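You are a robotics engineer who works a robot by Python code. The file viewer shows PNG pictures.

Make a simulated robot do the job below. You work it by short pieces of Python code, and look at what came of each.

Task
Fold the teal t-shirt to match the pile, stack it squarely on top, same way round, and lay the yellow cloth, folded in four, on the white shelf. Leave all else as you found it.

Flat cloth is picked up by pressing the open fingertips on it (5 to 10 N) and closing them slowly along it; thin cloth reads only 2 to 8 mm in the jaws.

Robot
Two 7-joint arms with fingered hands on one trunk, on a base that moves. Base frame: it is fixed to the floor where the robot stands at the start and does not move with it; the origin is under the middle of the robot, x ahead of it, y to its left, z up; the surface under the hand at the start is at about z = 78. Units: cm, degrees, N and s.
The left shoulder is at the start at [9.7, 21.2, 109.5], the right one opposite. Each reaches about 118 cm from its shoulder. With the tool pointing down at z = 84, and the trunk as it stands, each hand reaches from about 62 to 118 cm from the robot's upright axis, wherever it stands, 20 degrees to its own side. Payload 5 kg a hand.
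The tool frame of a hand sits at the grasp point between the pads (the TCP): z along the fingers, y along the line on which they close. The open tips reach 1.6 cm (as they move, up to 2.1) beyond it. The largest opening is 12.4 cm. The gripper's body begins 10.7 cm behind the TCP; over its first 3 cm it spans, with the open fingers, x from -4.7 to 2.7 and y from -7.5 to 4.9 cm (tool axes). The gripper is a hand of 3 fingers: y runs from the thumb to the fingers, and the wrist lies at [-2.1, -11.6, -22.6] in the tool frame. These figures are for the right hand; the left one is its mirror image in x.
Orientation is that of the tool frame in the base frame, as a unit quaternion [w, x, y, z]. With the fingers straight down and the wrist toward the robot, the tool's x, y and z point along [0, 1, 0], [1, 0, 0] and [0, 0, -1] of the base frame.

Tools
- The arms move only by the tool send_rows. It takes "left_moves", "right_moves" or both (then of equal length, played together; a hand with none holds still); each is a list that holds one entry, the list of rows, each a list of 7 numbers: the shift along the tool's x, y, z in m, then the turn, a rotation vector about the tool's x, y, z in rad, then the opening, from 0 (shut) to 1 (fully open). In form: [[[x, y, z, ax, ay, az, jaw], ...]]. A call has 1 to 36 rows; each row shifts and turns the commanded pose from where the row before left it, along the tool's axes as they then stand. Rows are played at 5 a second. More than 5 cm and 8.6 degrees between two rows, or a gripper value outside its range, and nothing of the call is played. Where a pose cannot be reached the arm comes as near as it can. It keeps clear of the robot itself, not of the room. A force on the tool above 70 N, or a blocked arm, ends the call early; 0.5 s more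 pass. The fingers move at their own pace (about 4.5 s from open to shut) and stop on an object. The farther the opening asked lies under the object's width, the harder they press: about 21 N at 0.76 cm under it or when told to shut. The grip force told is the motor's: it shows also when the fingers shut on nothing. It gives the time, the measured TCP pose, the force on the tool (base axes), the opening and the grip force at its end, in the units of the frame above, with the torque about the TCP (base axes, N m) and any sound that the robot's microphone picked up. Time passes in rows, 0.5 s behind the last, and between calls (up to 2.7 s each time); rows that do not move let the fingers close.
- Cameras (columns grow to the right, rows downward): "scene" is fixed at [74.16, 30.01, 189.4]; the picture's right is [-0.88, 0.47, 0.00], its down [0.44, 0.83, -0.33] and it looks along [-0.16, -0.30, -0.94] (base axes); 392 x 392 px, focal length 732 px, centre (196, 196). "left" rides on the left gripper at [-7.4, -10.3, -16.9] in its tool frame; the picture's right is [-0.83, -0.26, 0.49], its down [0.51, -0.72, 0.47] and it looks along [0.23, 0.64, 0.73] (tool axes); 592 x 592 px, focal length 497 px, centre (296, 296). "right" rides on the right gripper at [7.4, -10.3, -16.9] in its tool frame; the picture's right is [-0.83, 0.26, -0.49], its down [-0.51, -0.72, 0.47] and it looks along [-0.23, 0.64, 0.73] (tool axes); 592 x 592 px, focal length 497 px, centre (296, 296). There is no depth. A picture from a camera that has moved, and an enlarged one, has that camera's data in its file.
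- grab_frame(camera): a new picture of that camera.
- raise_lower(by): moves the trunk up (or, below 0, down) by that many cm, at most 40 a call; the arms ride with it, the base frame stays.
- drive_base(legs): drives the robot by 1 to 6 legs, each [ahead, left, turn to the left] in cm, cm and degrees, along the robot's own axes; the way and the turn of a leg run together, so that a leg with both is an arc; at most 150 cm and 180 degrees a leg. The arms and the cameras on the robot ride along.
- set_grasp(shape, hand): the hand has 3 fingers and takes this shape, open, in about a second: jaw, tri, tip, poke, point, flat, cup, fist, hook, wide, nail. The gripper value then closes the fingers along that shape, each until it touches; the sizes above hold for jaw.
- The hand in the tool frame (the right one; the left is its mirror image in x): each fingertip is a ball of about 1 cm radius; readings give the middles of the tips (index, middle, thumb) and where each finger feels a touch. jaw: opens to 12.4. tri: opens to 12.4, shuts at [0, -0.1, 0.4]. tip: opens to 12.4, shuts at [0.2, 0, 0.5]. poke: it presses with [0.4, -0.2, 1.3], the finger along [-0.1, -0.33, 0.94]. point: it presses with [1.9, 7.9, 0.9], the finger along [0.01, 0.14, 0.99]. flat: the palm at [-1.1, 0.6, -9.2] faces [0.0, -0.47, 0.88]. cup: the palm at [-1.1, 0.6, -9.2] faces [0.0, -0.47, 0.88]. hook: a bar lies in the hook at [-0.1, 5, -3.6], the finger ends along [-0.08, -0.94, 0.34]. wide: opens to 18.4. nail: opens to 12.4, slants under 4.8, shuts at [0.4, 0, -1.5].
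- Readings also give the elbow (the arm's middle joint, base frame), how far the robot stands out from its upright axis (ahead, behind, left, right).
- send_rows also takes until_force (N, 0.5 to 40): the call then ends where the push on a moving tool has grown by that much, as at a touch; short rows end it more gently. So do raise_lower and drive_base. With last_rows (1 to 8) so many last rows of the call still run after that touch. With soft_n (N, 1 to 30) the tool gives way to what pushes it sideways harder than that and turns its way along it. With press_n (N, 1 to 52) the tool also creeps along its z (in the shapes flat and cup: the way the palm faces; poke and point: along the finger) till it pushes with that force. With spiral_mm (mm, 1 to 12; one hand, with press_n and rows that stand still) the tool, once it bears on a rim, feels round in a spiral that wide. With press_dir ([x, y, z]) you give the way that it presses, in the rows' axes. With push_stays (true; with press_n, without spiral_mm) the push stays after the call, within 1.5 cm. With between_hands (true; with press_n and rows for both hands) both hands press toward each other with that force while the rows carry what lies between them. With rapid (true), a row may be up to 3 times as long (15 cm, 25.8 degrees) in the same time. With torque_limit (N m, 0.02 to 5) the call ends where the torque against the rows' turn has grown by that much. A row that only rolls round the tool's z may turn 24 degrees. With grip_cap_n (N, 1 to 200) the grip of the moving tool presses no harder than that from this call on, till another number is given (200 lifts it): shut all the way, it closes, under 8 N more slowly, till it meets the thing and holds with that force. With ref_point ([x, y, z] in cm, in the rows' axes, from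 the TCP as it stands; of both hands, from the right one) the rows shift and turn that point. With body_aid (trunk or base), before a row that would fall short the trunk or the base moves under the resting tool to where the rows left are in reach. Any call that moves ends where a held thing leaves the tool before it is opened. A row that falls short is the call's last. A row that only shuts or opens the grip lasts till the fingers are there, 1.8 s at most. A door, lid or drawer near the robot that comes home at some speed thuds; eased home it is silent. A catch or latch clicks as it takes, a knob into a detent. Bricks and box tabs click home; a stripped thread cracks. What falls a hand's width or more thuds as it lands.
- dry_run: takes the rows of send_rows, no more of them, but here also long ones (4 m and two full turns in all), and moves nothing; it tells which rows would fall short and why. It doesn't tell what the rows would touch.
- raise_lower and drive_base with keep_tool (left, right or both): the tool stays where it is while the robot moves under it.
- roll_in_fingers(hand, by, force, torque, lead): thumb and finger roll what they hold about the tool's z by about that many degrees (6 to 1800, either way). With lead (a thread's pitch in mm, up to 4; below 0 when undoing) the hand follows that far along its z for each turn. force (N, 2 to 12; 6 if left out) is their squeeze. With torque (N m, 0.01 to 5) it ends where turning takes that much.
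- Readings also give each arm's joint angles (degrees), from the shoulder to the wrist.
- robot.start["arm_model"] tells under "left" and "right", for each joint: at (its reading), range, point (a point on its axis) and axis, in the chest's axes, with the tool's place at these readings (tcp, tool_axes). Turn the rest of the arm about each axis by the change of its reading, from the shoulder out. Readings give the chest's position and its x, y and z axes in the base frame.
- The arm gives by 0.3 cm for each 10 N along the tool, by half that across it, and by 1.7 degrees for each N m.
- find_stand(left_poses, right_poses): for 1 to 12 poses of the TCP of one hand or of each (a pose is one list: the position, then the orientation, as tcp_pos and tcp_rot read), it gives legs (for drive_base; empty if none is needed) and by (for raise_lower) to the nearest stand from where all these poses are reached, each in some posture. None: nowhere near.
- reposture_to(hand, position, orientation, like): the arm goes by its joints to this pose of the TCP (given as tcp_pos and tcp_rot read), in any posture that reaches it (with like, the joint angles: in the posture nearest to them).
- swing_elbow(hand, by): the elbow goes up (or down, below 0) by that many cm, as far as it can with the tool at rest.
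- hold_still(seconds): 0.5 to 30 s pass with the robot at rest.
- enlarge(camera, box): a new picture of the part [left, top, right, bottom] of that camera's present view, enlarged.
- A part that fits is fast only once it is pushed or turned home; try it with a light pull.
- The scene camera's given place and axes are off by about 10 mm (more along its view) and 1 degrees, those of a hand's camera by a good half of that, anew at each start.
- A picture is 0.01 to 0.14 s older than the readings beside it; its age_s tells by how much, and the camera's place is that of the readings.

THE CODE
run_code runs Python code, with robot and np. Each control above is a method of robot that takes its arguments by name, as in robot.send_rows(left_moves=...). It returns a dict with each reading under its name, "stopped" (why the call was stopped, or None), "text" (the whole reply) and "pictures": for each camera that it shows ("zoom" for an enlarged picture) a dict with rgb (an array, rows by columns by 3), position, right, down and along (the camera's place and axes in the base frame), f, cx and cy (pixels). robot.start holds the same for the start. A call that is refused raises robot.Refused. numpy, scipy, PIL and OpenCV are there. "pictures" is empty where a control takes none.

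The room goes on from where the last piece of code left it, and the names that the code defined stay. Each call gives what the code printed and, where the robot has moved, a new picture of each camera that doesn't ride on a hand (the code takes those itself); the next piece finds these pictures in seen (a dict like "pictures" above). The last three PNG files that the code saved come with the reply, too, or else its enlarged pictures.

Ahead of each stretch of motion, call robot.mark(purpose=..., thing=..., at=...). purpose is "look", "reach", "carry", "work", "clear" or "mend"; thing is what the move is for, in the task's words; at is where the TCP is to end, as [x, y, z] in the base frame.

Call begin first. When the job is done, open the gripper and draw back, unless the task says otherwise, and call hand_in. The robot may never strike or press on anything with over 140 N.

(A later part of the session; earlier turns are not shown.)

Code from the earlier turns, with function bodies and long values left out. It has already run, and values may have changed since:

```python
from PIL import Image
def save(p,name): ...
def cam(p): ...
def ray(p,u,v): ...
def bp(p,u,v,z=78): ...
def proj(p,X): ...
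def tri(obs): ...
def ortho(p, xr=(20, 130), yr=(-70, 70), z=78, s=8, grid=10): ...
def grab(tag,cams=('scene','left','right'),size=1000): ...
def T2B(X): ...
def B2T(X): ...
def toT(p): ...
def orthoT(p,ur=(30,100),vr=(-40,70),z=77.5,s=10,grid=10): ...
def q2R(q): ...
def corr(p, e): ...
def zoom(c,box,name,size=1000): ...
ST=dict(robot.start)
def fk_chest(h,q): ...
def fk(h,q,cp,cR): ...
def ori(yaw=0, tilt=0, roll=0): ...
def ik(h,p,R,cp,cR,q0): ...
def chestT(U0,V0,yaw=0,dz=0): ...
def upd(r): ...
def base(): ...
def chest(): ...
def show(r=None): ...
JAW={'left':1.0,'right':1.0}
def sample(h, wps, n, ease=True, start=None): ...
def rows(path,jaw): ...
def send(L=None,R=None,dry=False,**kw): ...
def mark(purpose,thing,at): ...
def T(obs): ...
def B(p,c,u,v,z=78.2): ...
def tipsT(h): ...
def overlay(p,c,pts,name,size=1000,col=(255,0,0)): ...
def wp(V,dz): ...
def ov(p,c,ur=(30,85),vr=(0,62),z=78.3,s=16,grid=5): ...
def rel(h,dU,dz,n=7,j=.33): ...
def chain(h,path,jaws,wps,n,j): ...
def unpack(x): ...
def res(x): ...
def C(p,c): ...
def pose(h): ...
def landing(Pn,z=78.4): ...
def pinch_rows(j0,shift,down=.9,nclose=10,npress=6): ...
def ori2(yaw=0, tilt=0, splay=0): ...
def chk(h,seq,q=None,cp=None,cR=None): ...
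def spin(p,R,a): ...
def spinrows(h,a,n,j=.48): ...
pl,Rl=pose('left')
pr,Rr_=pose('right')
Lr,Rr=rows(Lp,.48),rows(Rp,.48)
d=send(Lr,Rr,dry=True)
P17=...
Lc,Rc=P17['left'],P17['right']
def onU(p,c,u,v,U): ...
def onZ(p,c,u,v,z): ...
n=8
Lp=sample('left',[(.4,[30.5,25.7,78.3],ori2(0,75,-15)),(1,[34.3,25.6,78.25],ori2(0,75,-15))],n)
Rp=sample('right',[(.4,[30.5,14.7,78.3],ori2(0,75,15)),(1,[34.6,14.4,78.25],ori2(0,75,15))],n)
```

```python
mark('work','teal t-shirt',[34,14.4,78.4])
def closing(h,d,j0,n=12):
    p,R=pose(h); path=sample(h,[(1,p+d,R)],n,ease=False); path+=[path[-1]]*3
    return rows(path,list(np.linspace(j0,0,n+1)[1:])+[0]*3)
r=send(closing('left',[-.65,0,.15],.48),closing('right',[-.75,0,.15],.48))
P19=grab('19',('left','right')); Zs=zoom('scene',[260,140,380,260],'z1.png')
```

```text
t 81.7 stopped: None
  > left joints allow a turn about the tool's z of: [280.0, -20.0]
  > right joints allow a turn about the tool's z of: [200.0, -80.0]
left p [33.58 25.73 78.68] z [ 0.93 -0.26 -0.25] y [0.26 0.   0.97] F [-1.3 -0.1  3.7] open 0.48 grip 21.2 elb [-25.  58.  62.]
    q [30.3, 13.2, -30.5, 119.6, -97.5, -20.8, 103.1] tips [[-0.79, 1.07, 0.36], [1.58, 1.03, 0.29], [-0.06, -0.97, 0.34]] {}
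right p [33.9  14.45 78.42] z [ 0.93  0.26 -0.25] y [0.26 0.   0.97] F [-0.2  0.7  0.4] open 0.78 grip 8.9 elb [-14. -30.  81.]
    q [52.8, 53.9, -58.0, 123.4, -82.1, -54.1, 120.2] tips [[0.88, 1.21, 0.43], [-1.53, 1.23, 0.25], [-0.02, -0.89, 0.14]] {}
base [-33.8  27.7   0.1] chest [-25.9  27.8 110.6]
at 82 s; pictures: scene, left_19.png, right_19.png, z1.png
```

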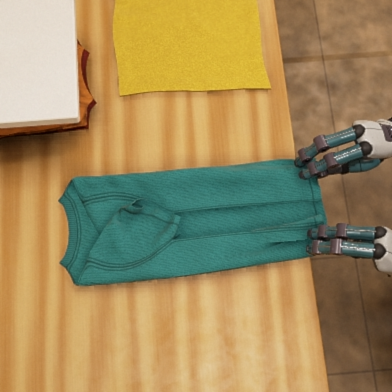

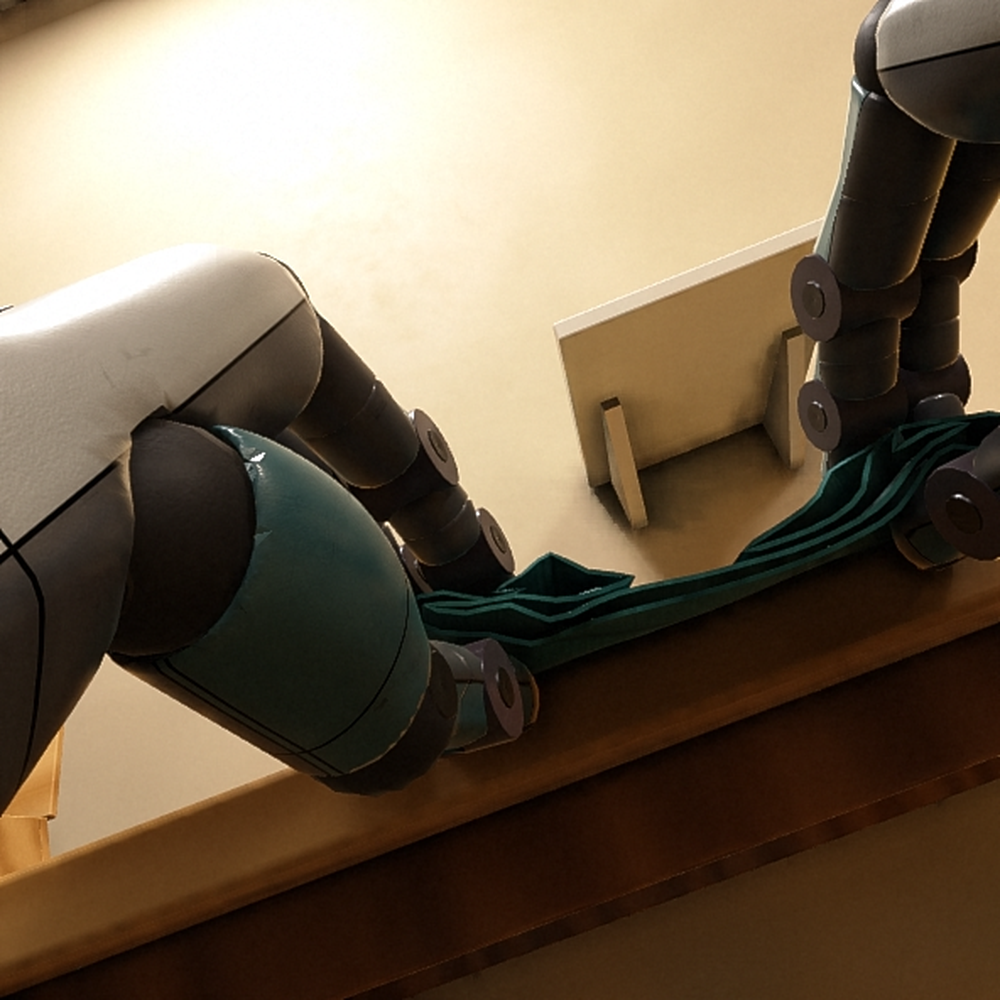

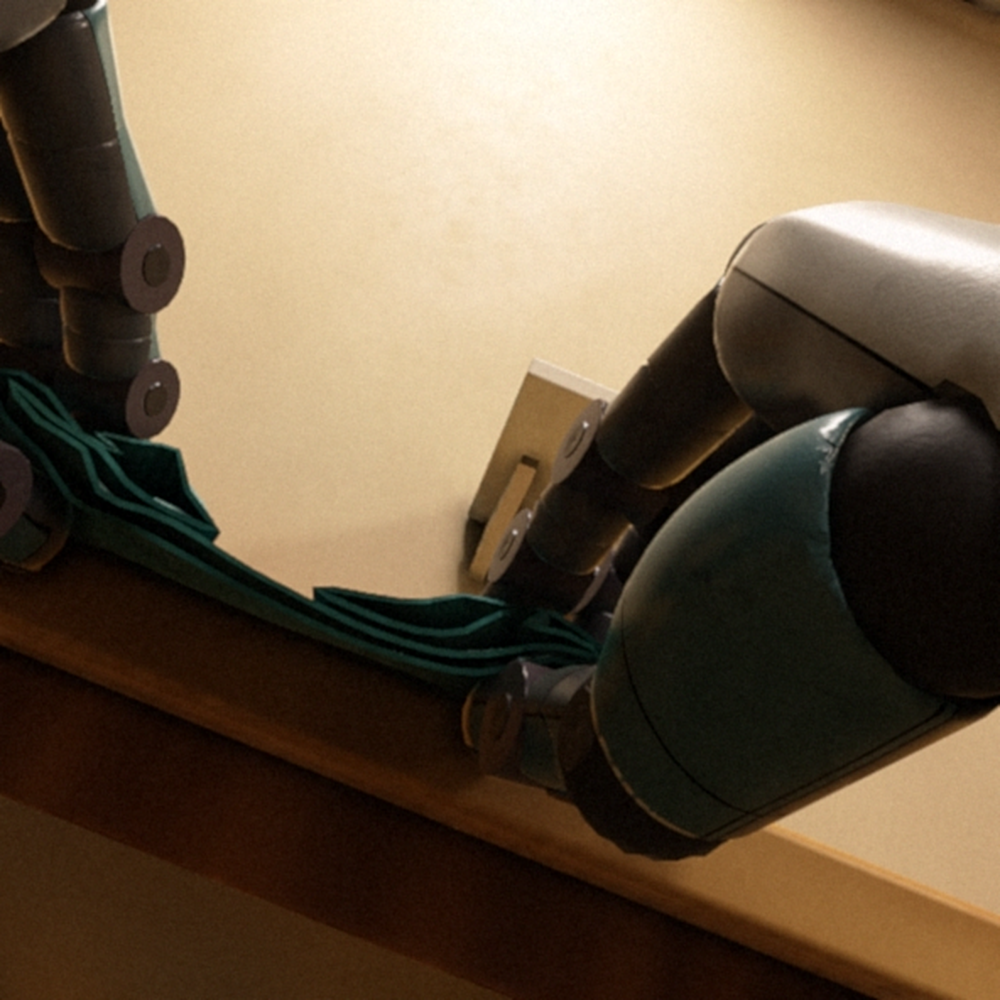

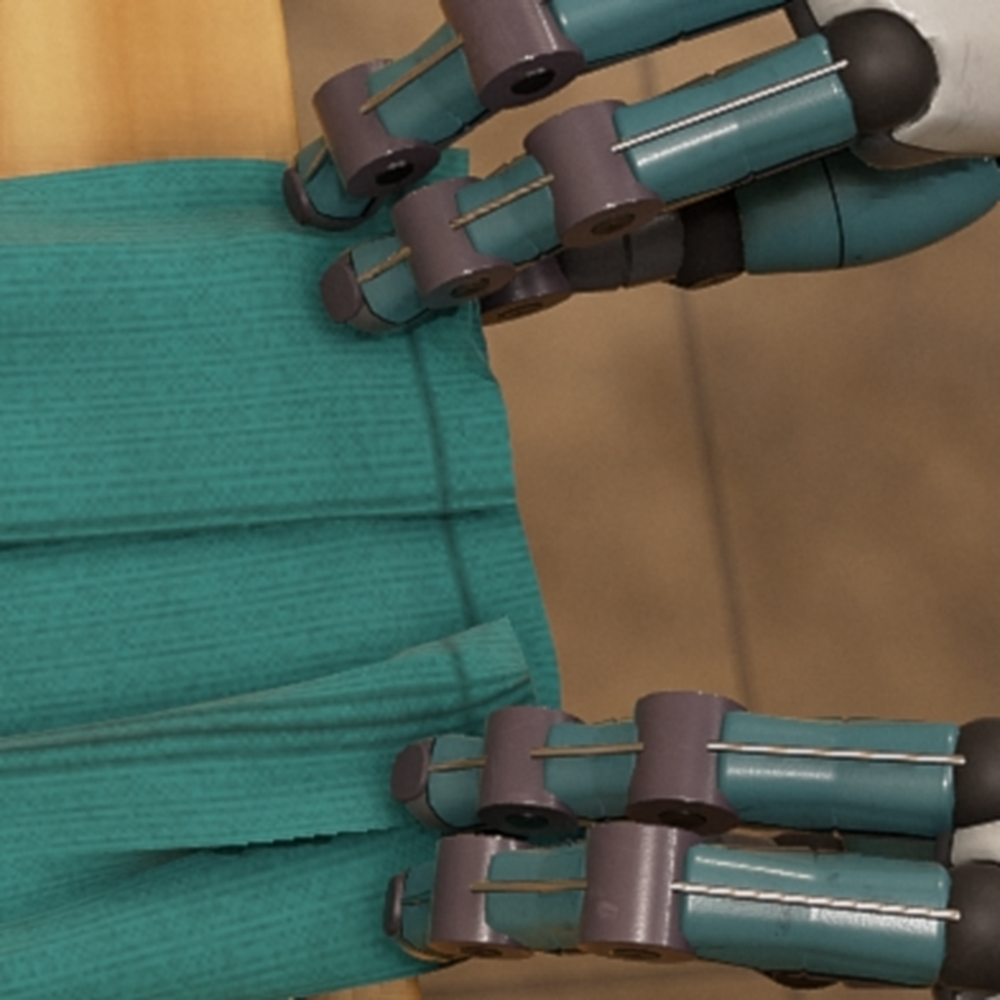

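```python
mark('work','teal t-shirt',[34.5,14.4,96])
n=14
def wp(V,sg): return [(.4,[33.6,V,85.5],ori2(0,62,15*sg)),(1,[34.5,V,96],ori2(0,38,15*sg))]
Lr,Rr=rows(sample('left',wp(25.9,-1),n),0),rows(sample('right',wp(14.5,1),n),0)
d=send(Lr,Rr,dry=True)
if 'every row is in reach' in d['text']:
    r=send(Lr,Rr); P20=grab('20',('left','right')); P20['scene']=robot.grab_frame(camera='scene')['pictures']['scene']
    Image.fromarray(ov(P20['scene'],'scene',(22,82),(-5,45),z=78.6,s=18)).save('o_s.png')
```

```text
DRY: every row is in reach
left fingertips at the last pose, as now bent (base frame): [[42.6, 9.6, 95.8], [43.8, 11.7, 95.4], [41.5, 11.0, 94.6]]
right fingertips at the last pose, as now bent (base frame): [[38.6, 0.5, 97.2], [37.9, -1.7, 96.8], [36.8, 0.4, 95.9]]
t 85.6 stopped: None
  > left joints allow a turn about the tool's z of: [300.0, -70.0]
  > right joints allow a turn about the tool's z of: [50.0, -60.0]
left p [34.65 25.88 95.73] z [ 0.59 -0.25 -0.76] y [0.79 0.   0.61] F [-0.1 -0.1  0. ] open 0.12 grip 20.9 elb [ 1. 58. 70.]
    q [64.3, 13.0, -32.9, 137.9, -5.9, -85.3, 40.2] tips [[-0.96, 1.05, 0.53], [1.62, 0.99, 0.24], [0.0, -0.89, 0.3]] {}
right p [34.51 14.46 95.99] z [ 0.6   0.26 -0.76] y [ 0.79 -0.    0.62] F [ 0.   1.3 -0.1] open 0.3 grip 9.1 elb [ -3. -34.  95.]
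    q [86.0, 60.5, -51.6, 142.4, 12.6, -67.9, 78.6] tips [[0.81, 1.06, 0.5], [-1.58, 0.84, 0.28], [-0.07, -1.01, 0.34]] {}
base [-33.8  27.7   0.1] chest [-25.8  27.8 110.6]
at 86 s; pictures: scene, left_20.png, right_20.png, o_s.png
```

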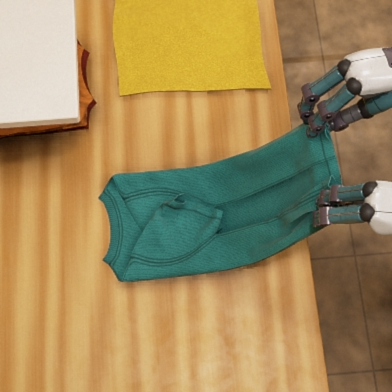

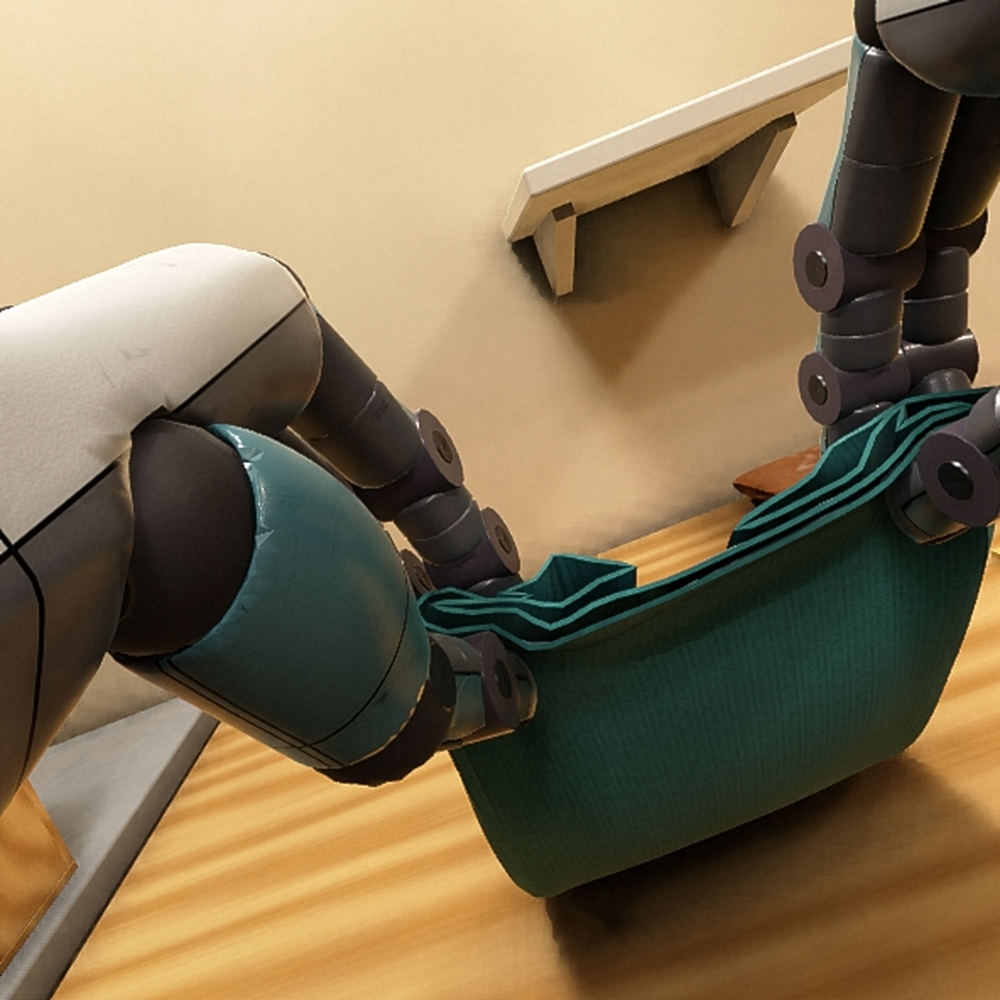

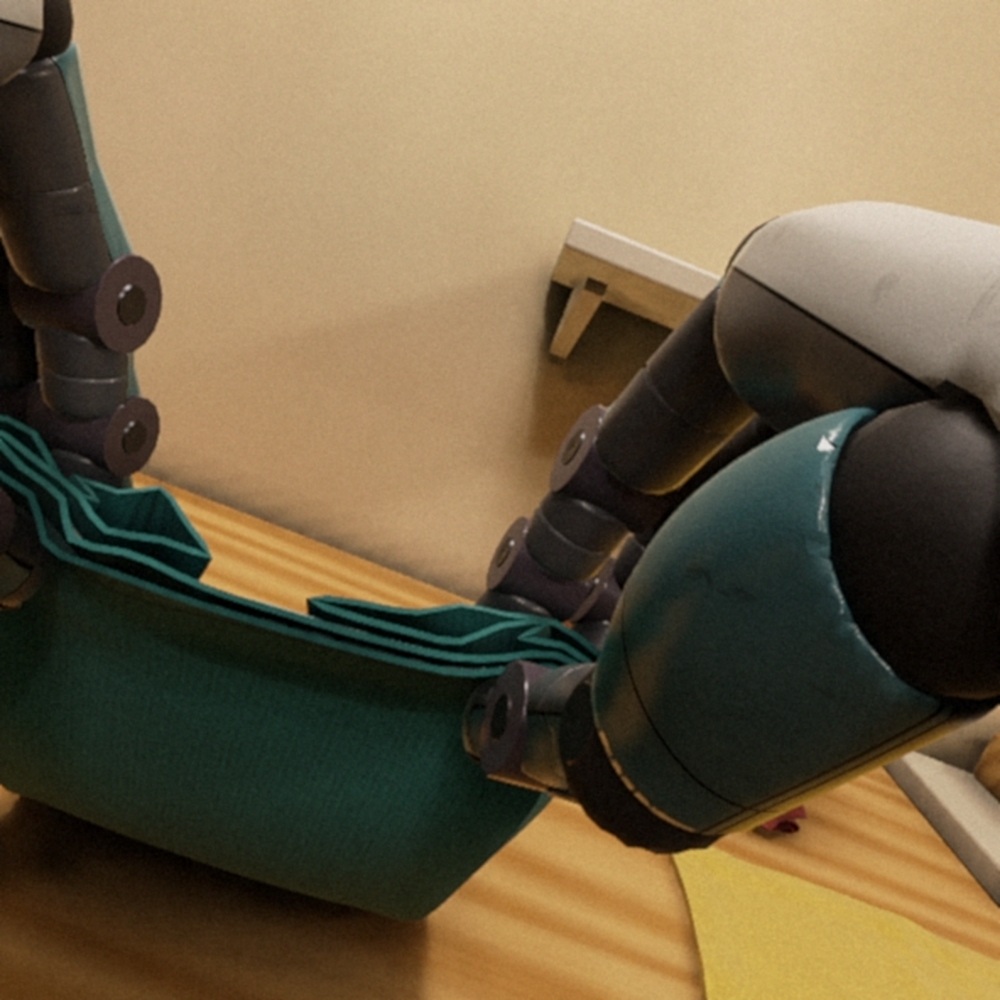

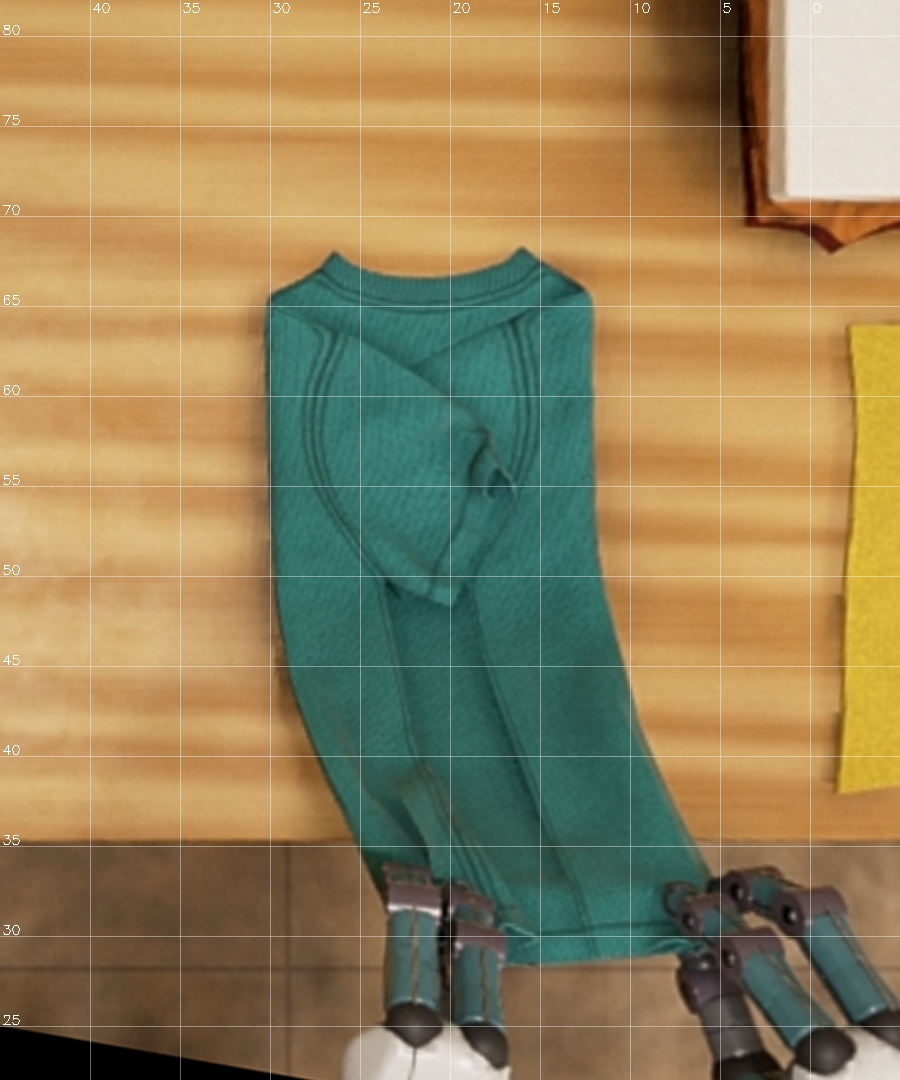

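```python
mark('work','teal t-shirt',[63.6,15.5,81.7])
n=24
def wp(V0,V,sg): return [(.22,[42,V0+.3,95.7],ori2(0,27,15*sg)),(.52,[52,V0+.7,93.3],ori2(0,12,15*sg)),(.8,[60,V,87.5],ori2(0,-3,15*sg)),(1,[63.6,V,81.9],ori2(0,-12,15*sg))]
Lr,Rr=rows(sample('left',wp(25.9,26.9,-1),n),0),rows(sample('right',wp(14.5,15.5,1),n),0)
d=send(Lr,Rr,dry=True)
if 'every row is in reach' in d['text']:
    r=send(Lr,Rr); P21=grab('21',('left','right')); P21['scene']=robot.grab_frame(camera='scene')['pictures']['scene']
    Image.fromarray(ov(P21['scene'],'scene',(22,82),(-5,45),z=79.2,s=18)).save('o_s.png')
```

```text
DRY: every row is in reach
left fingertips at the last pose, as now bent (base frame): [[69.7, -0.7, 81.0], [70.4, 1.8, 80.6], [68.3, 1.0, 81.4]]
right fingertips at the last pose, as now bent (base frame): [[65.7, -9.5, 82.0], [64.6, -11.6, 81.6], [63.6, -9.5, 82.4]]
t 90.9 stopped: None
  > left joints allow a turn about the tool's z of: [70.0, -70.0]
  > right joints allow a turn about the tool's z of: [90.0, -70.0]
left p [63.6  26.77 81.81] z [-0.2  -0.26 -0.94] y [ 0.98  0.   -0.21] F [ 0.  -0.1 -0.2] open 0.12 grip 20.9 elb [19. 53. 90.]
    q [97.6, 7.5, -34.5, 62.8, 35.6, -85.4, 35.0] tips [[-0.97, 1.02, 0.56], [1.62, 0.99, 0.24], [0.1, -0.91, 0.28]] {}
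right p [63.58 15.49 81.79] z [-0.2   0.26 -0.94] y [ 0.98 -0.   -0.21] F [0.4 0.5 0.2] open 0.15 grip 9.6 elb [ 18. -13.  97.]
    q [106.8, 27.1, -58.2, 66.6, 61.9, -74.8, 38.1] tips [[0.8, 0.87, 0.45], [-1.53, 0.8, 0.39], [0.03, -1.11, 0.32]] {}
base [-33.8  27.7   0.1] chest [-25.8  27.8 110.7]
at 91 s; pictures: scene, left_21.png, right_21.png, o_s.png
```

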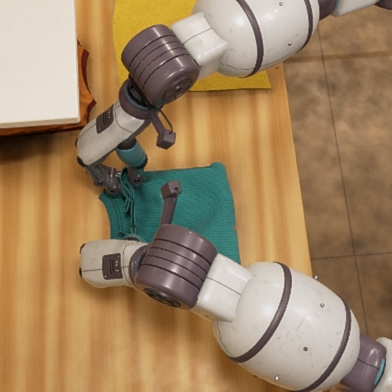

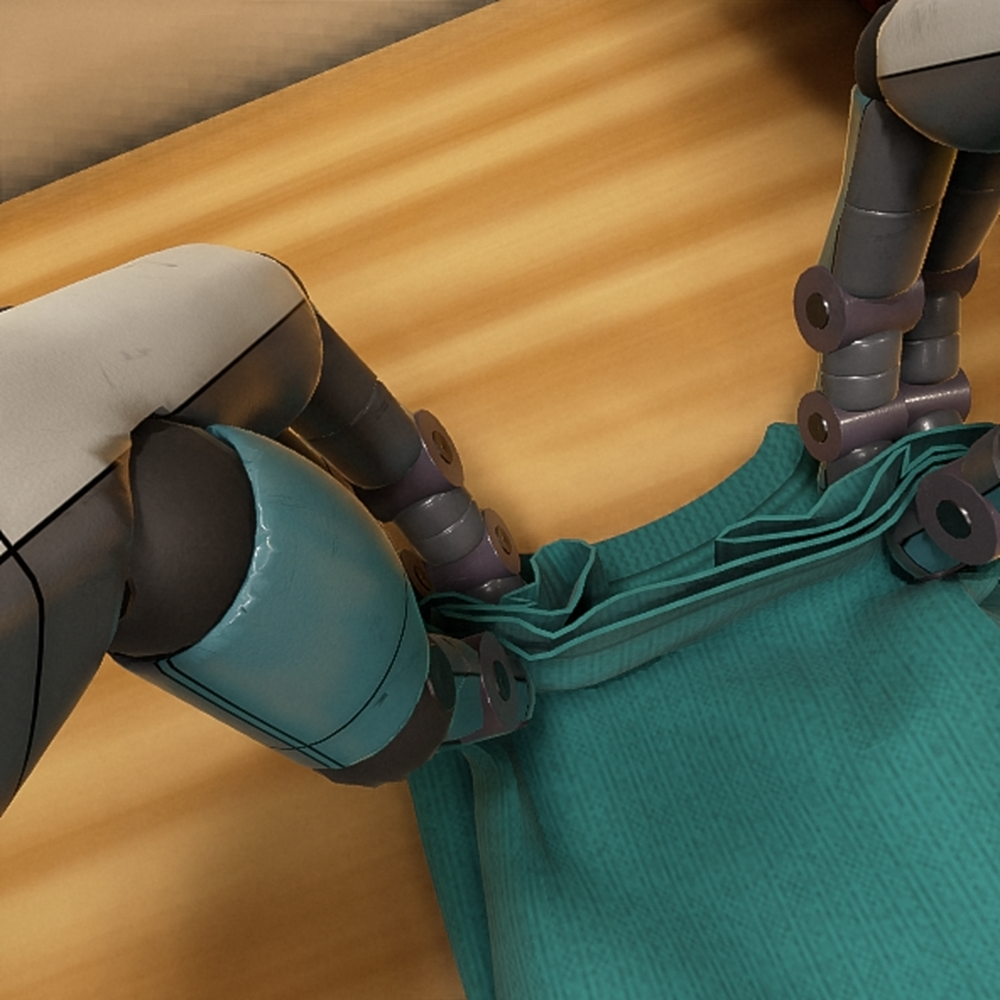

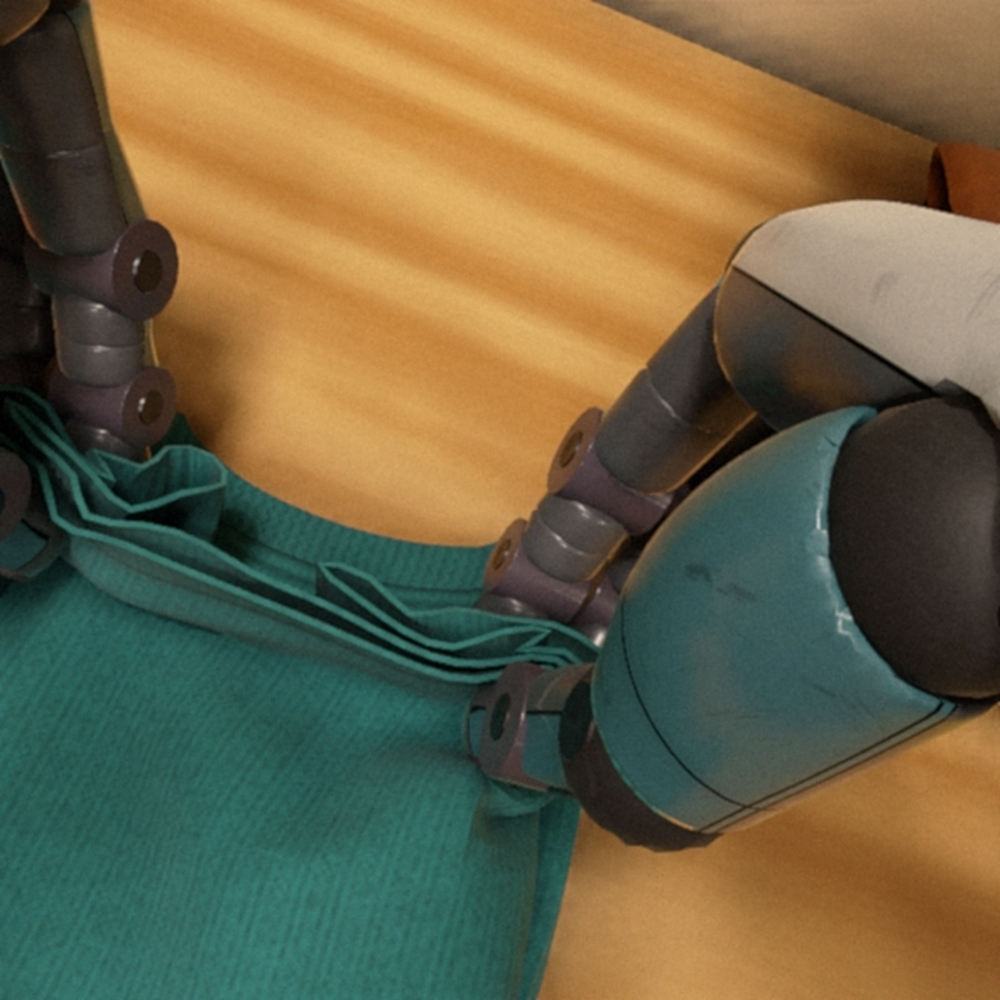

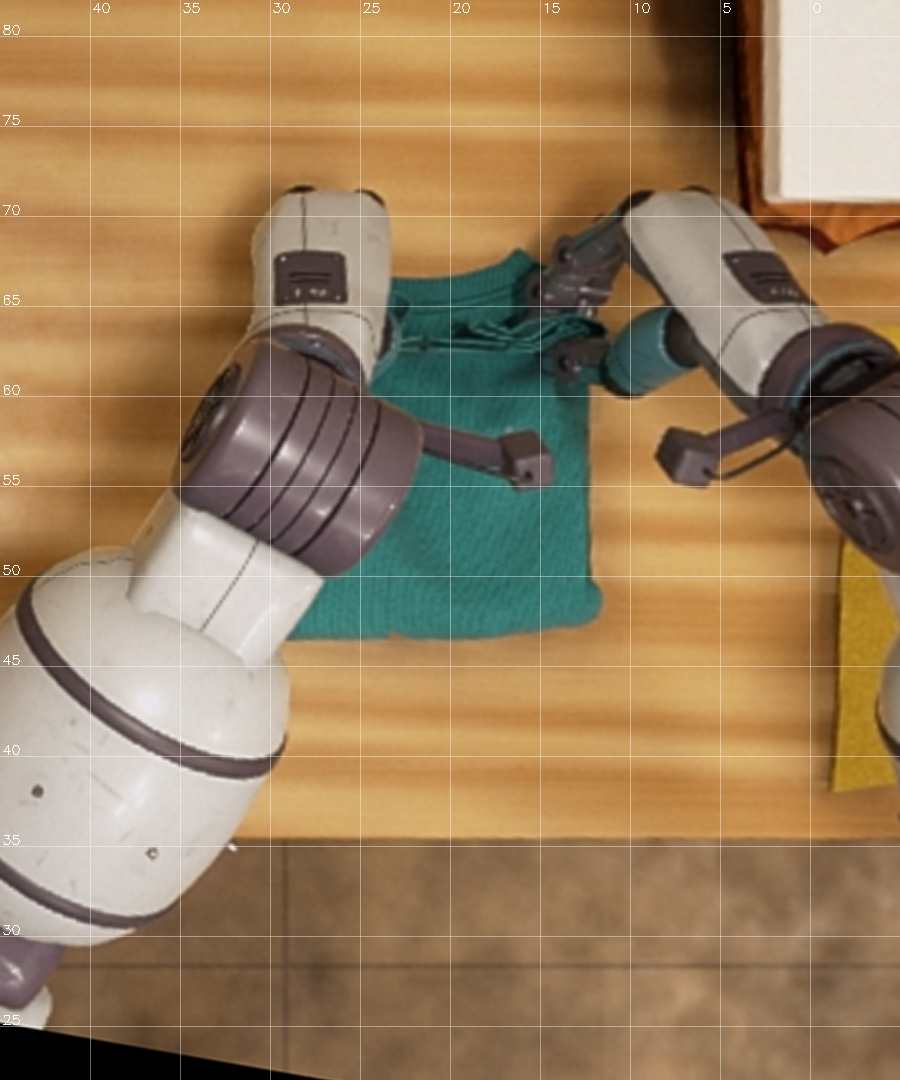

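```python
mark('clear','teal t-shirt',[56,15.8,85])
out={}
for h,sg,V in(('left',-1,26.3),('right',1,15.9)):
    p,R=pose(h); j=.33
    path=sample(h,[(1,[p[0]+1.9,p[1],81.75],ori2(0,-2,15*sg))],7,ease=False); jw=list(np.linspace(0,j,7)[1:])+[j]
    q=path[-1][0]; R1=ori2(0,0,15*sg)
    path,jw=chain(h,path,jw,[(.25,q+[3.3,0,0],R1),(.42,q+[4,0,2.6],R1),(.62,[65,V,87],R1),(1,[55.5,V,85.5],R1)],18,j)
    out[h]=rows(path,jw)
d=send(out['left'],out['right'],dry=True)
if 'every row is in reach' in d['text']:
    r=send(out['left'],out['right']); P22=grab('22',('left','right')); P22['scene']=robot.grab_frame(camera='scene')['pictures']['scene']
    Image.fromarray(ov(P22['scene'],'scene',(22,82),(-5,45),z=79.2,s=18)).save('o_s.png')
```

```text
DRY: every row is in reach
left fingertips at the last pose, as now bent (base frame): [[62.0, 2.0, 84.9], [62.9, 4.4, 84.5], [60.7, 3.8, 84.8]]
right fingertips at the last pose, as now bent (base frame): [[58.4, -6.0, 85.9], [57.4, -8.1, 85.4], [56.2, -6.0, 85.9]]
t 96.9 stopped: None
  > left joints allow a turn about the tool's z of: [150.0, -50.0]
  > right joints allow a turn about the tool's z of: [150.0, -150.0]
left p [55.53 26.36 85.51] z [ 0.   -0.26 -0.97] y [ 1. -0.  0.] F [ 0.4  0.2 -0.3] open 3.81 grip 0.1 elb [15. 59. 83.]
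    q [88.3, 14.3, -35.5, 90.8, 29.9, -87.6, 44.0] tips [[-0.93, 2.98, 0.52], [1.56, 3.01, 0.59], [-0.04, -3.11, 0.44]] {}
right p [55.48 15.94 85.58] z [-0.    0.26 -0.97] y [ 1. -0. -0.] F [0.3 0.1 0.3] open 4.11 grip 0.1 elb [ 12. -21.  95.]
    q [101.9, 38.6, -57.7, 93.8, 53.6, -72.2, 52.2] tips [[0.88, 2.93, 0.48], [-1.62, 3.01, 0.49], [0.06, -3.05, 0.33]] {}
base [-33.8  27.7   0.1] chest [-25.8  27.8 110.7]
at 97 s; pictures: scene, left_22.png, right_22.png, o_s.png
```

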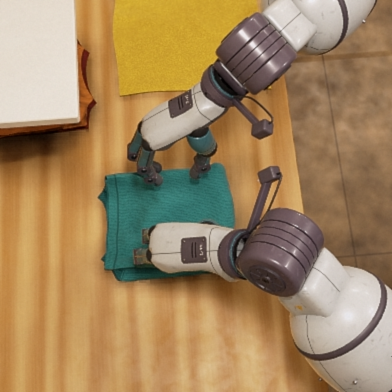

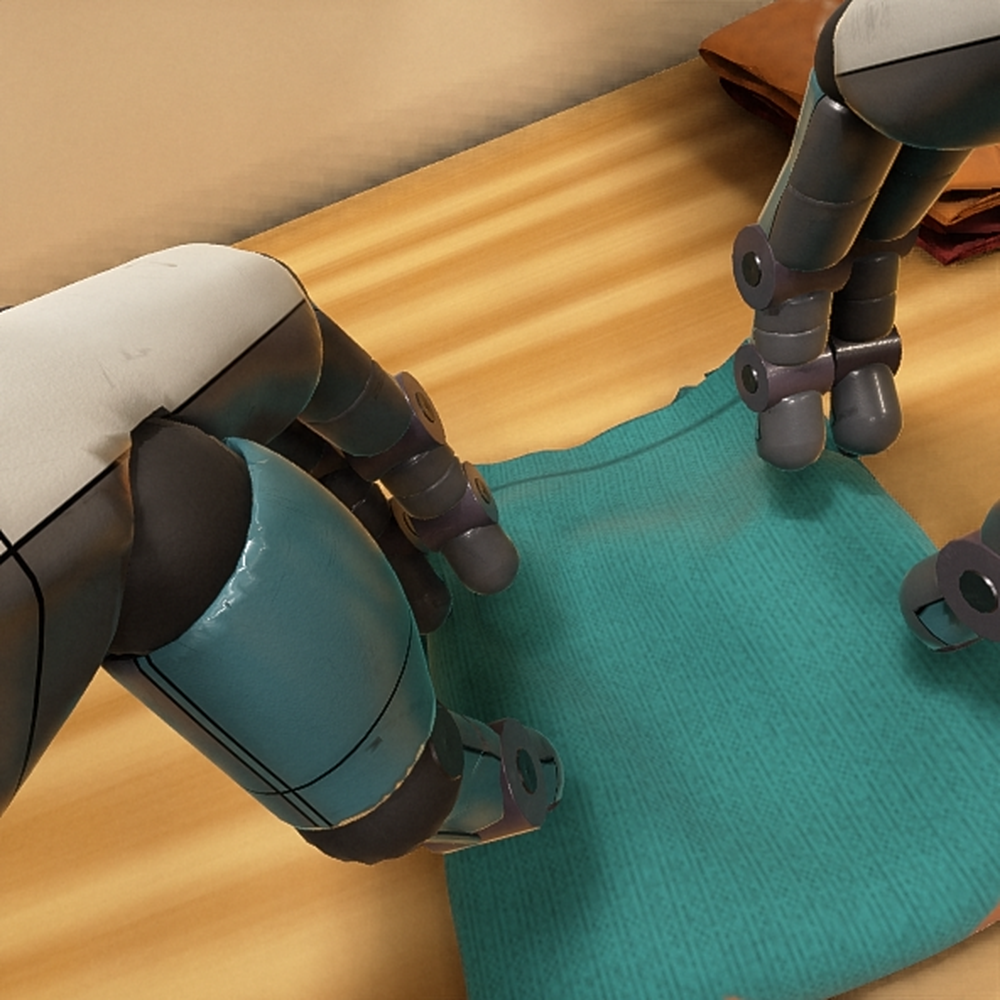

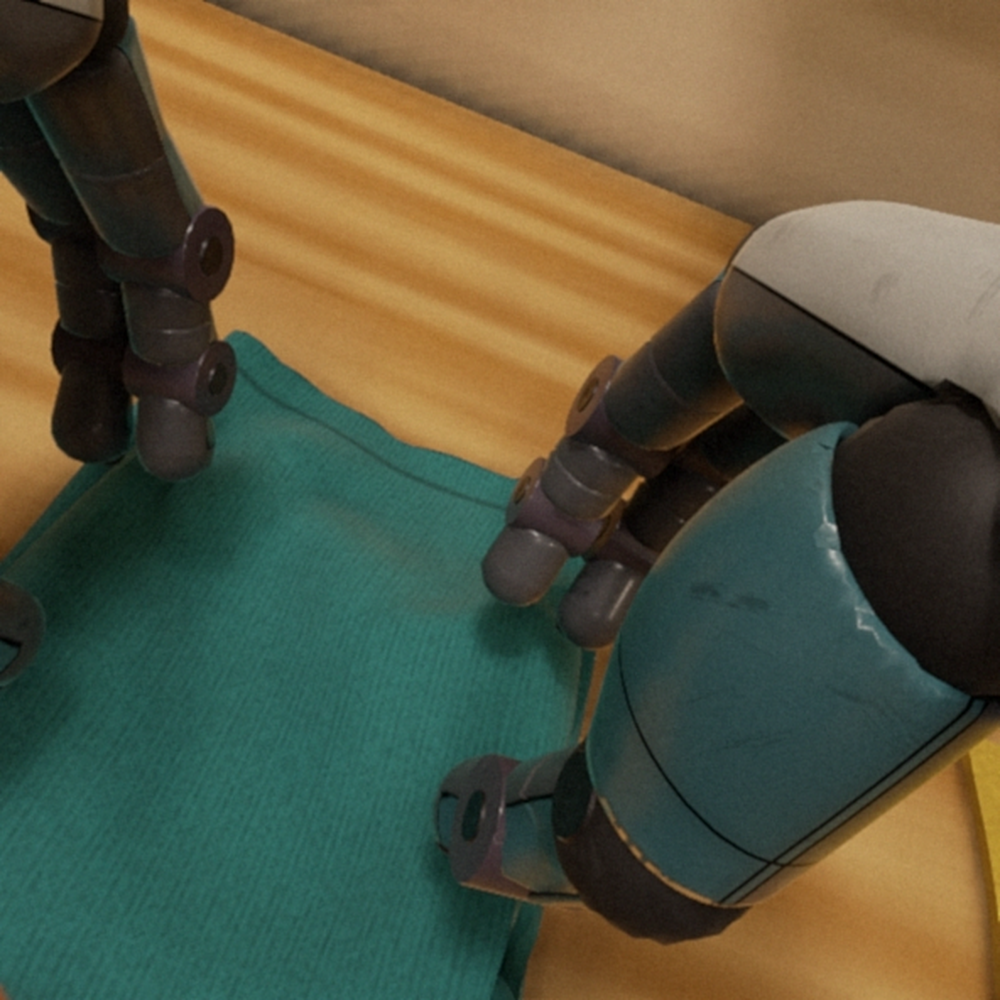

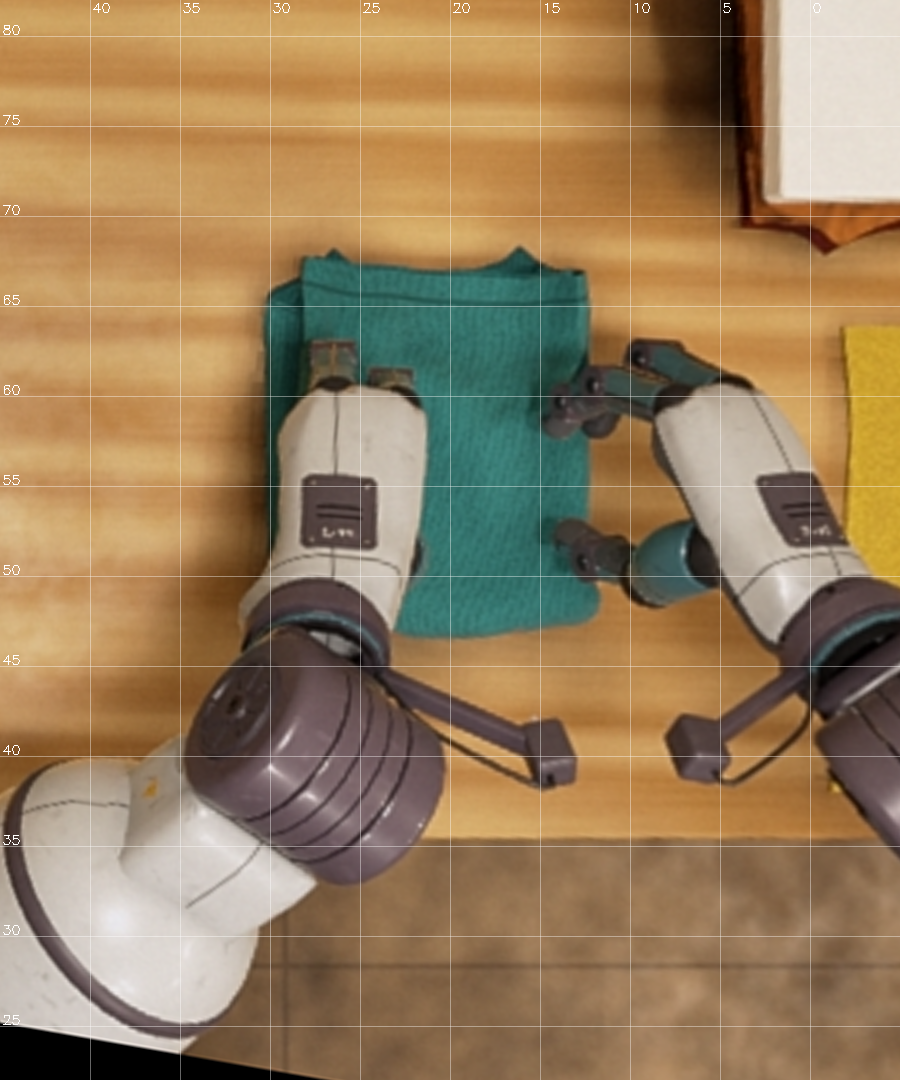

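```python
mark('reach','teal t-shirt',[55.5,16.3,81])
n=5
Lp=sample('left',[(1,[55.6,25.8,82.6],ori2(0,3,-15))],n); Rp=sample('right',[(1,[55.6,16.3,82.6],ori2(0,3,15))],n)
Lr=rows(Lp,.33); Rr=rows(Rp,.33)
r=send(Lr,Rr)
def pdir(h): return [float(x) for x in pose(h)[1].T@np.array([0,0,-1.])]
print(pdir('left'),pdir('right'))
def vdown(h,dz,n): 
    p,R=pose(h); return rows(sample(h,[(1,p+[0,0,-dz],R)],n,ease=False),JAW[h])
st_=[[0,0,0,0,0,0,.33]]*6
r=send(vdown('left',1.0,2)+st_,vdown('right',1.0,2)+st_,press_n=5)
print([B2T(ST[h+'_torque']).round(2) for h in('left','right')])
if min(ST['left_contact_force'][2],ST['right_contact_force'][2])>3:
    mark('work','teal t-shirt',[39.8,16.3,81])
    o={}
    for h in('left','right'):
        p,R=pose(h); o[h]=rows(sample(h,[(1,p+[-15.7,0,0],R)],16),.33)
    r=send(o['left'],o['right'],press_n=5)
P23=grab('23',('left','right')); P23['scene']=robot.grab_frame(camera='scene')['pictures']['scene']
Image.fromarray(ov(P23['scene'],'scene',(22,82),(-5,45),z=79.2,s=18)).save('o_s.png')
```

```text
t 98.3 stopped: None
  > left joints allow a turn about the tool's z of: [170.0, -60.0]
  > right joints allow a turn about the tool's z of: [140.0, -190.0]
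left p [55.58 25.8  82.6 ] z [ 0.05 -0.26 -0.96] y [ 1.   -0.    0.05] F [0.1 0.1 0.2] open 3.81 grip 0.0 elb [13. 59. 82.]
    q [85.4, 14.6, -36.6, 91.8, 26.8, -83.5, 44.3] tips [[-0.93, 2.98, 0.52], [1.56, 3.01, 0.59], [-0.04, -3.11, 0.44]] {}
right p [55.61 16.27 82.64] z [ 0.05  0.25 -0.97] y [ 1.   -0.    0.05] F [0.1 0.5 0.3] open 4.11 grip 0.1 elb [ 11. -21.  94.]
    q [99.6, 39.3, -59.2, 95.1, 49.3, -67.9, 54.0] tips [[0.88, 2.93, 0.48], [-1.62, 3.01, 0.49], [0.06, -3.05, 0.33]] {}
base [-33.8  27.7   0.1] chest [-25.9  27.8 110.7]
[0.257852556723198, -0.0481033540412463, 0.9649860757136822] [-0.25388930183143077, -0.04913560510643747, 0.9659844277866868]
t 100.4 stopped: None
  > left joints allow a turn about the tool's z of: [160.0, -60.0]
  > right joints allow a turn about the tool's z of: [140.0, -190.0]
left p [55.6  25.58 80.83] z [ 0.05 -0.26 -0.97] y [ 1.   -0.    0.05] F [ 0.  -0.1  3.6] open 4.08 grip 0.1 elb [13. 59. 81.]
    q [84.2, 14.5, -36.9, 91.3, 26.0, -81.9, 44.2] tips [[-0.93, 2.98, 0.52], [1.55, 2.92, 0.45], [-0.04, -3.11, 0.44]] {}
right p [55.58 16.49 80.65] z [ 0.05  0.25 -0.97] y [ 1.   -0.    0.05] F [ 0.8 -0.4  2.6] open 3.99 grip 0.0 elb [ 11. -21.  93.]
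    q [98.1, 38.9, -59.4, 94.7, 48.0, -66.7, 54.1] tips [[0.88, 2.93, 0.48], [-1.62, 3.01, 0.49], [0.0, -3.1, 0.46]] {}
base [-33.8  27.7   0.1] chest [-25.9  27.8 110.7]
[array([ 0.02, -0.01, -0.06]), array([-0.07,  0.09,  0.  ])]
at 101 s; pictures: scene, left_23.png, right_23.png, o_s.png
```

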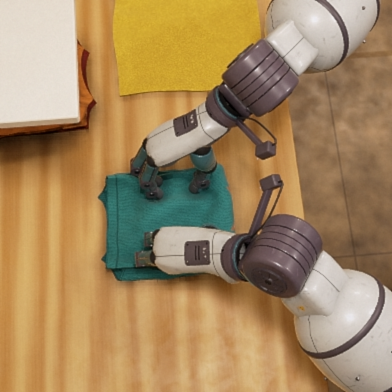

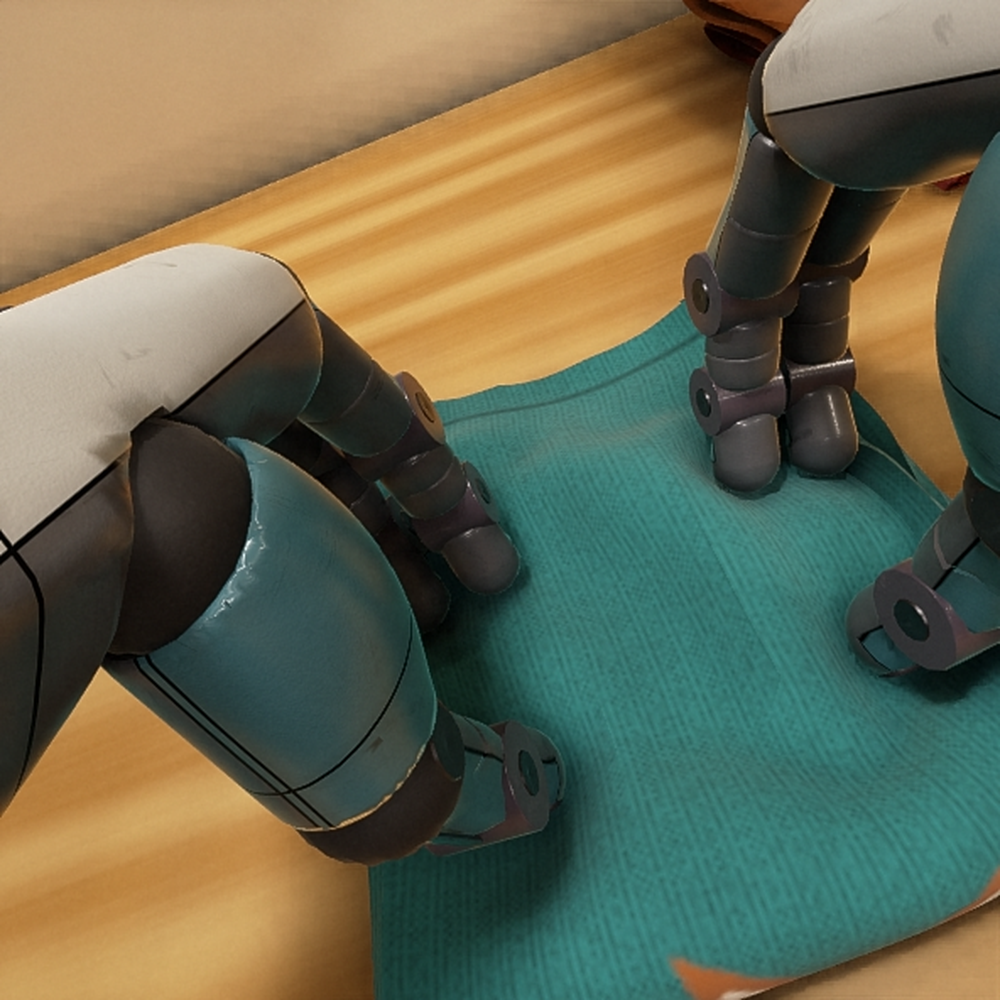

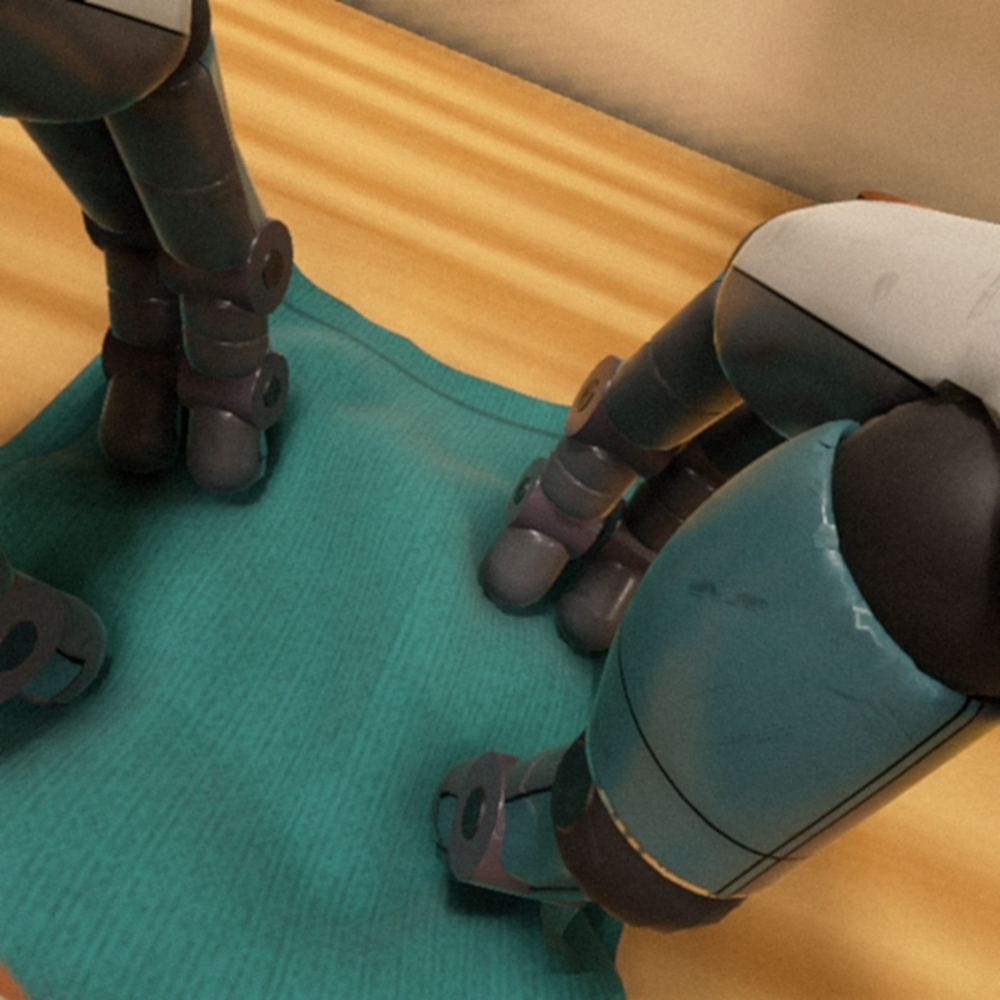

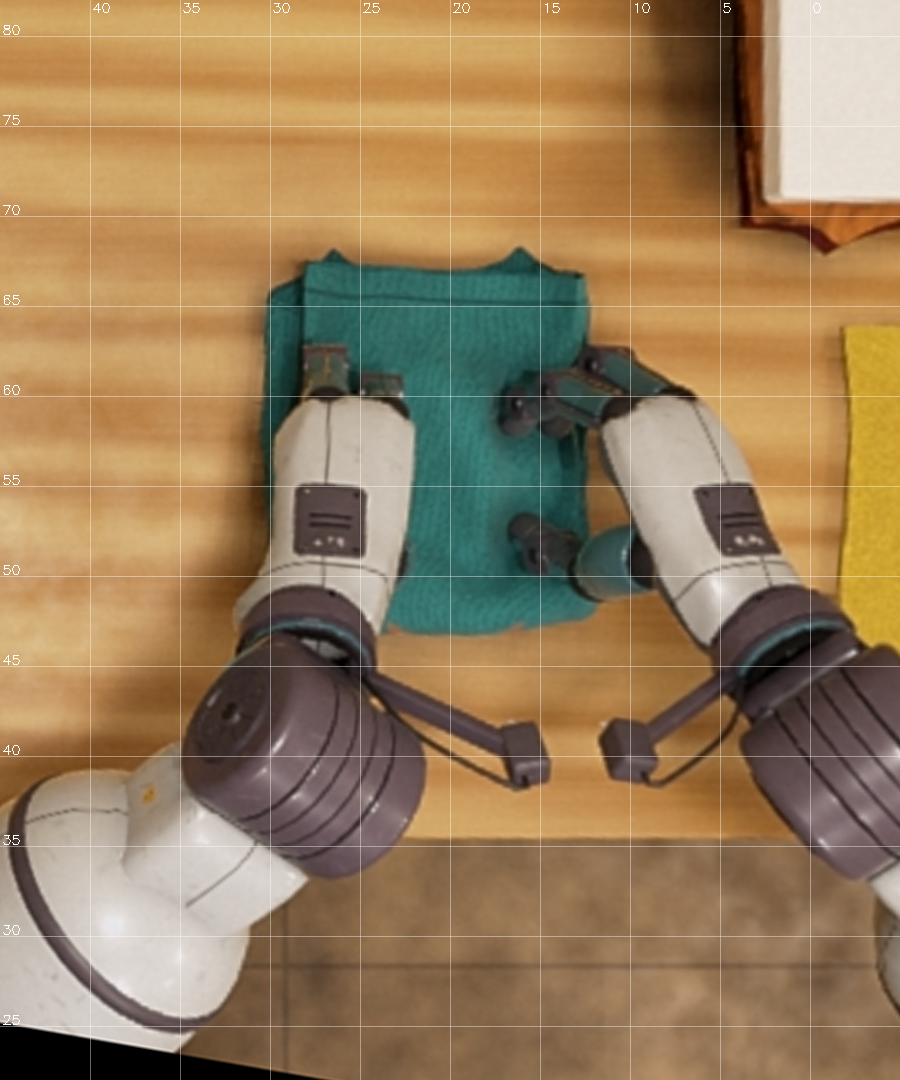

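```python
mark('work','teal t-shirt',[39.8,16.4,80.6])
o={}
for h in('left','right'):
    p,R=pose(h); o[h]=[[0,0,0,0,0,0,.33]]*3+rows(sample(h,[(1,p+[-15.9,0,0],R)],16),.33)
r=send(o['left'],o['right'],press_n=5)
P23=grab('23',('left','right')); P23['scene']=robot.grab_frame(camera='scene')['pictures']['scene']
Image.fromarray(ov(P23['scene'],'scene',(22,82),(-5,45),z=79.2,s=18)).save('o_s.png')
```

```text
t 104.8 stopped: None
  > left joints allow a turn about the tool's z of: [230.0, -30.0]
  > right joints allow a turn about the tool's z of: [110.0, -230.0]
left p [39.75 25.47 80.67] z [ 0.06 -0.26 -0.97] y [ 1.   -0.    0.06] F [2.4 0.2 8. ] open 3.96 grip 0.1 elb [ 6. 62. 75.]
    q [73.0, 19.0, -37.2, 117.1, 21.6, -93.8, 52.3] tips [[-0.93, 2.98, 0.52], [1.55, 2.92, 0.45], [-0.04, -3.11, 0.44]] {}
right p [39.82 16.72 80.21] z [ 0.05  0.25 -0.97] y [ 1.   -0.    0.05] F [1.8 0.2 5.6] open 3.72 grip 0.4 elb [  4. -28.  91.]
    q [89.2, 49.0, -56.4, 120.3, 42.7, -74.2, 66.8] tips [[0.91, 2.71, 0.61], [-1.51, 2.85, 0.35], [0.03, -2.57, 0.27]] {}
base [-33.8  27.7   0.1] chest [-25.9  27.8 110.7]
at 105 s; pictures: scene, left_23.png, right_23.png, o_s.png
```

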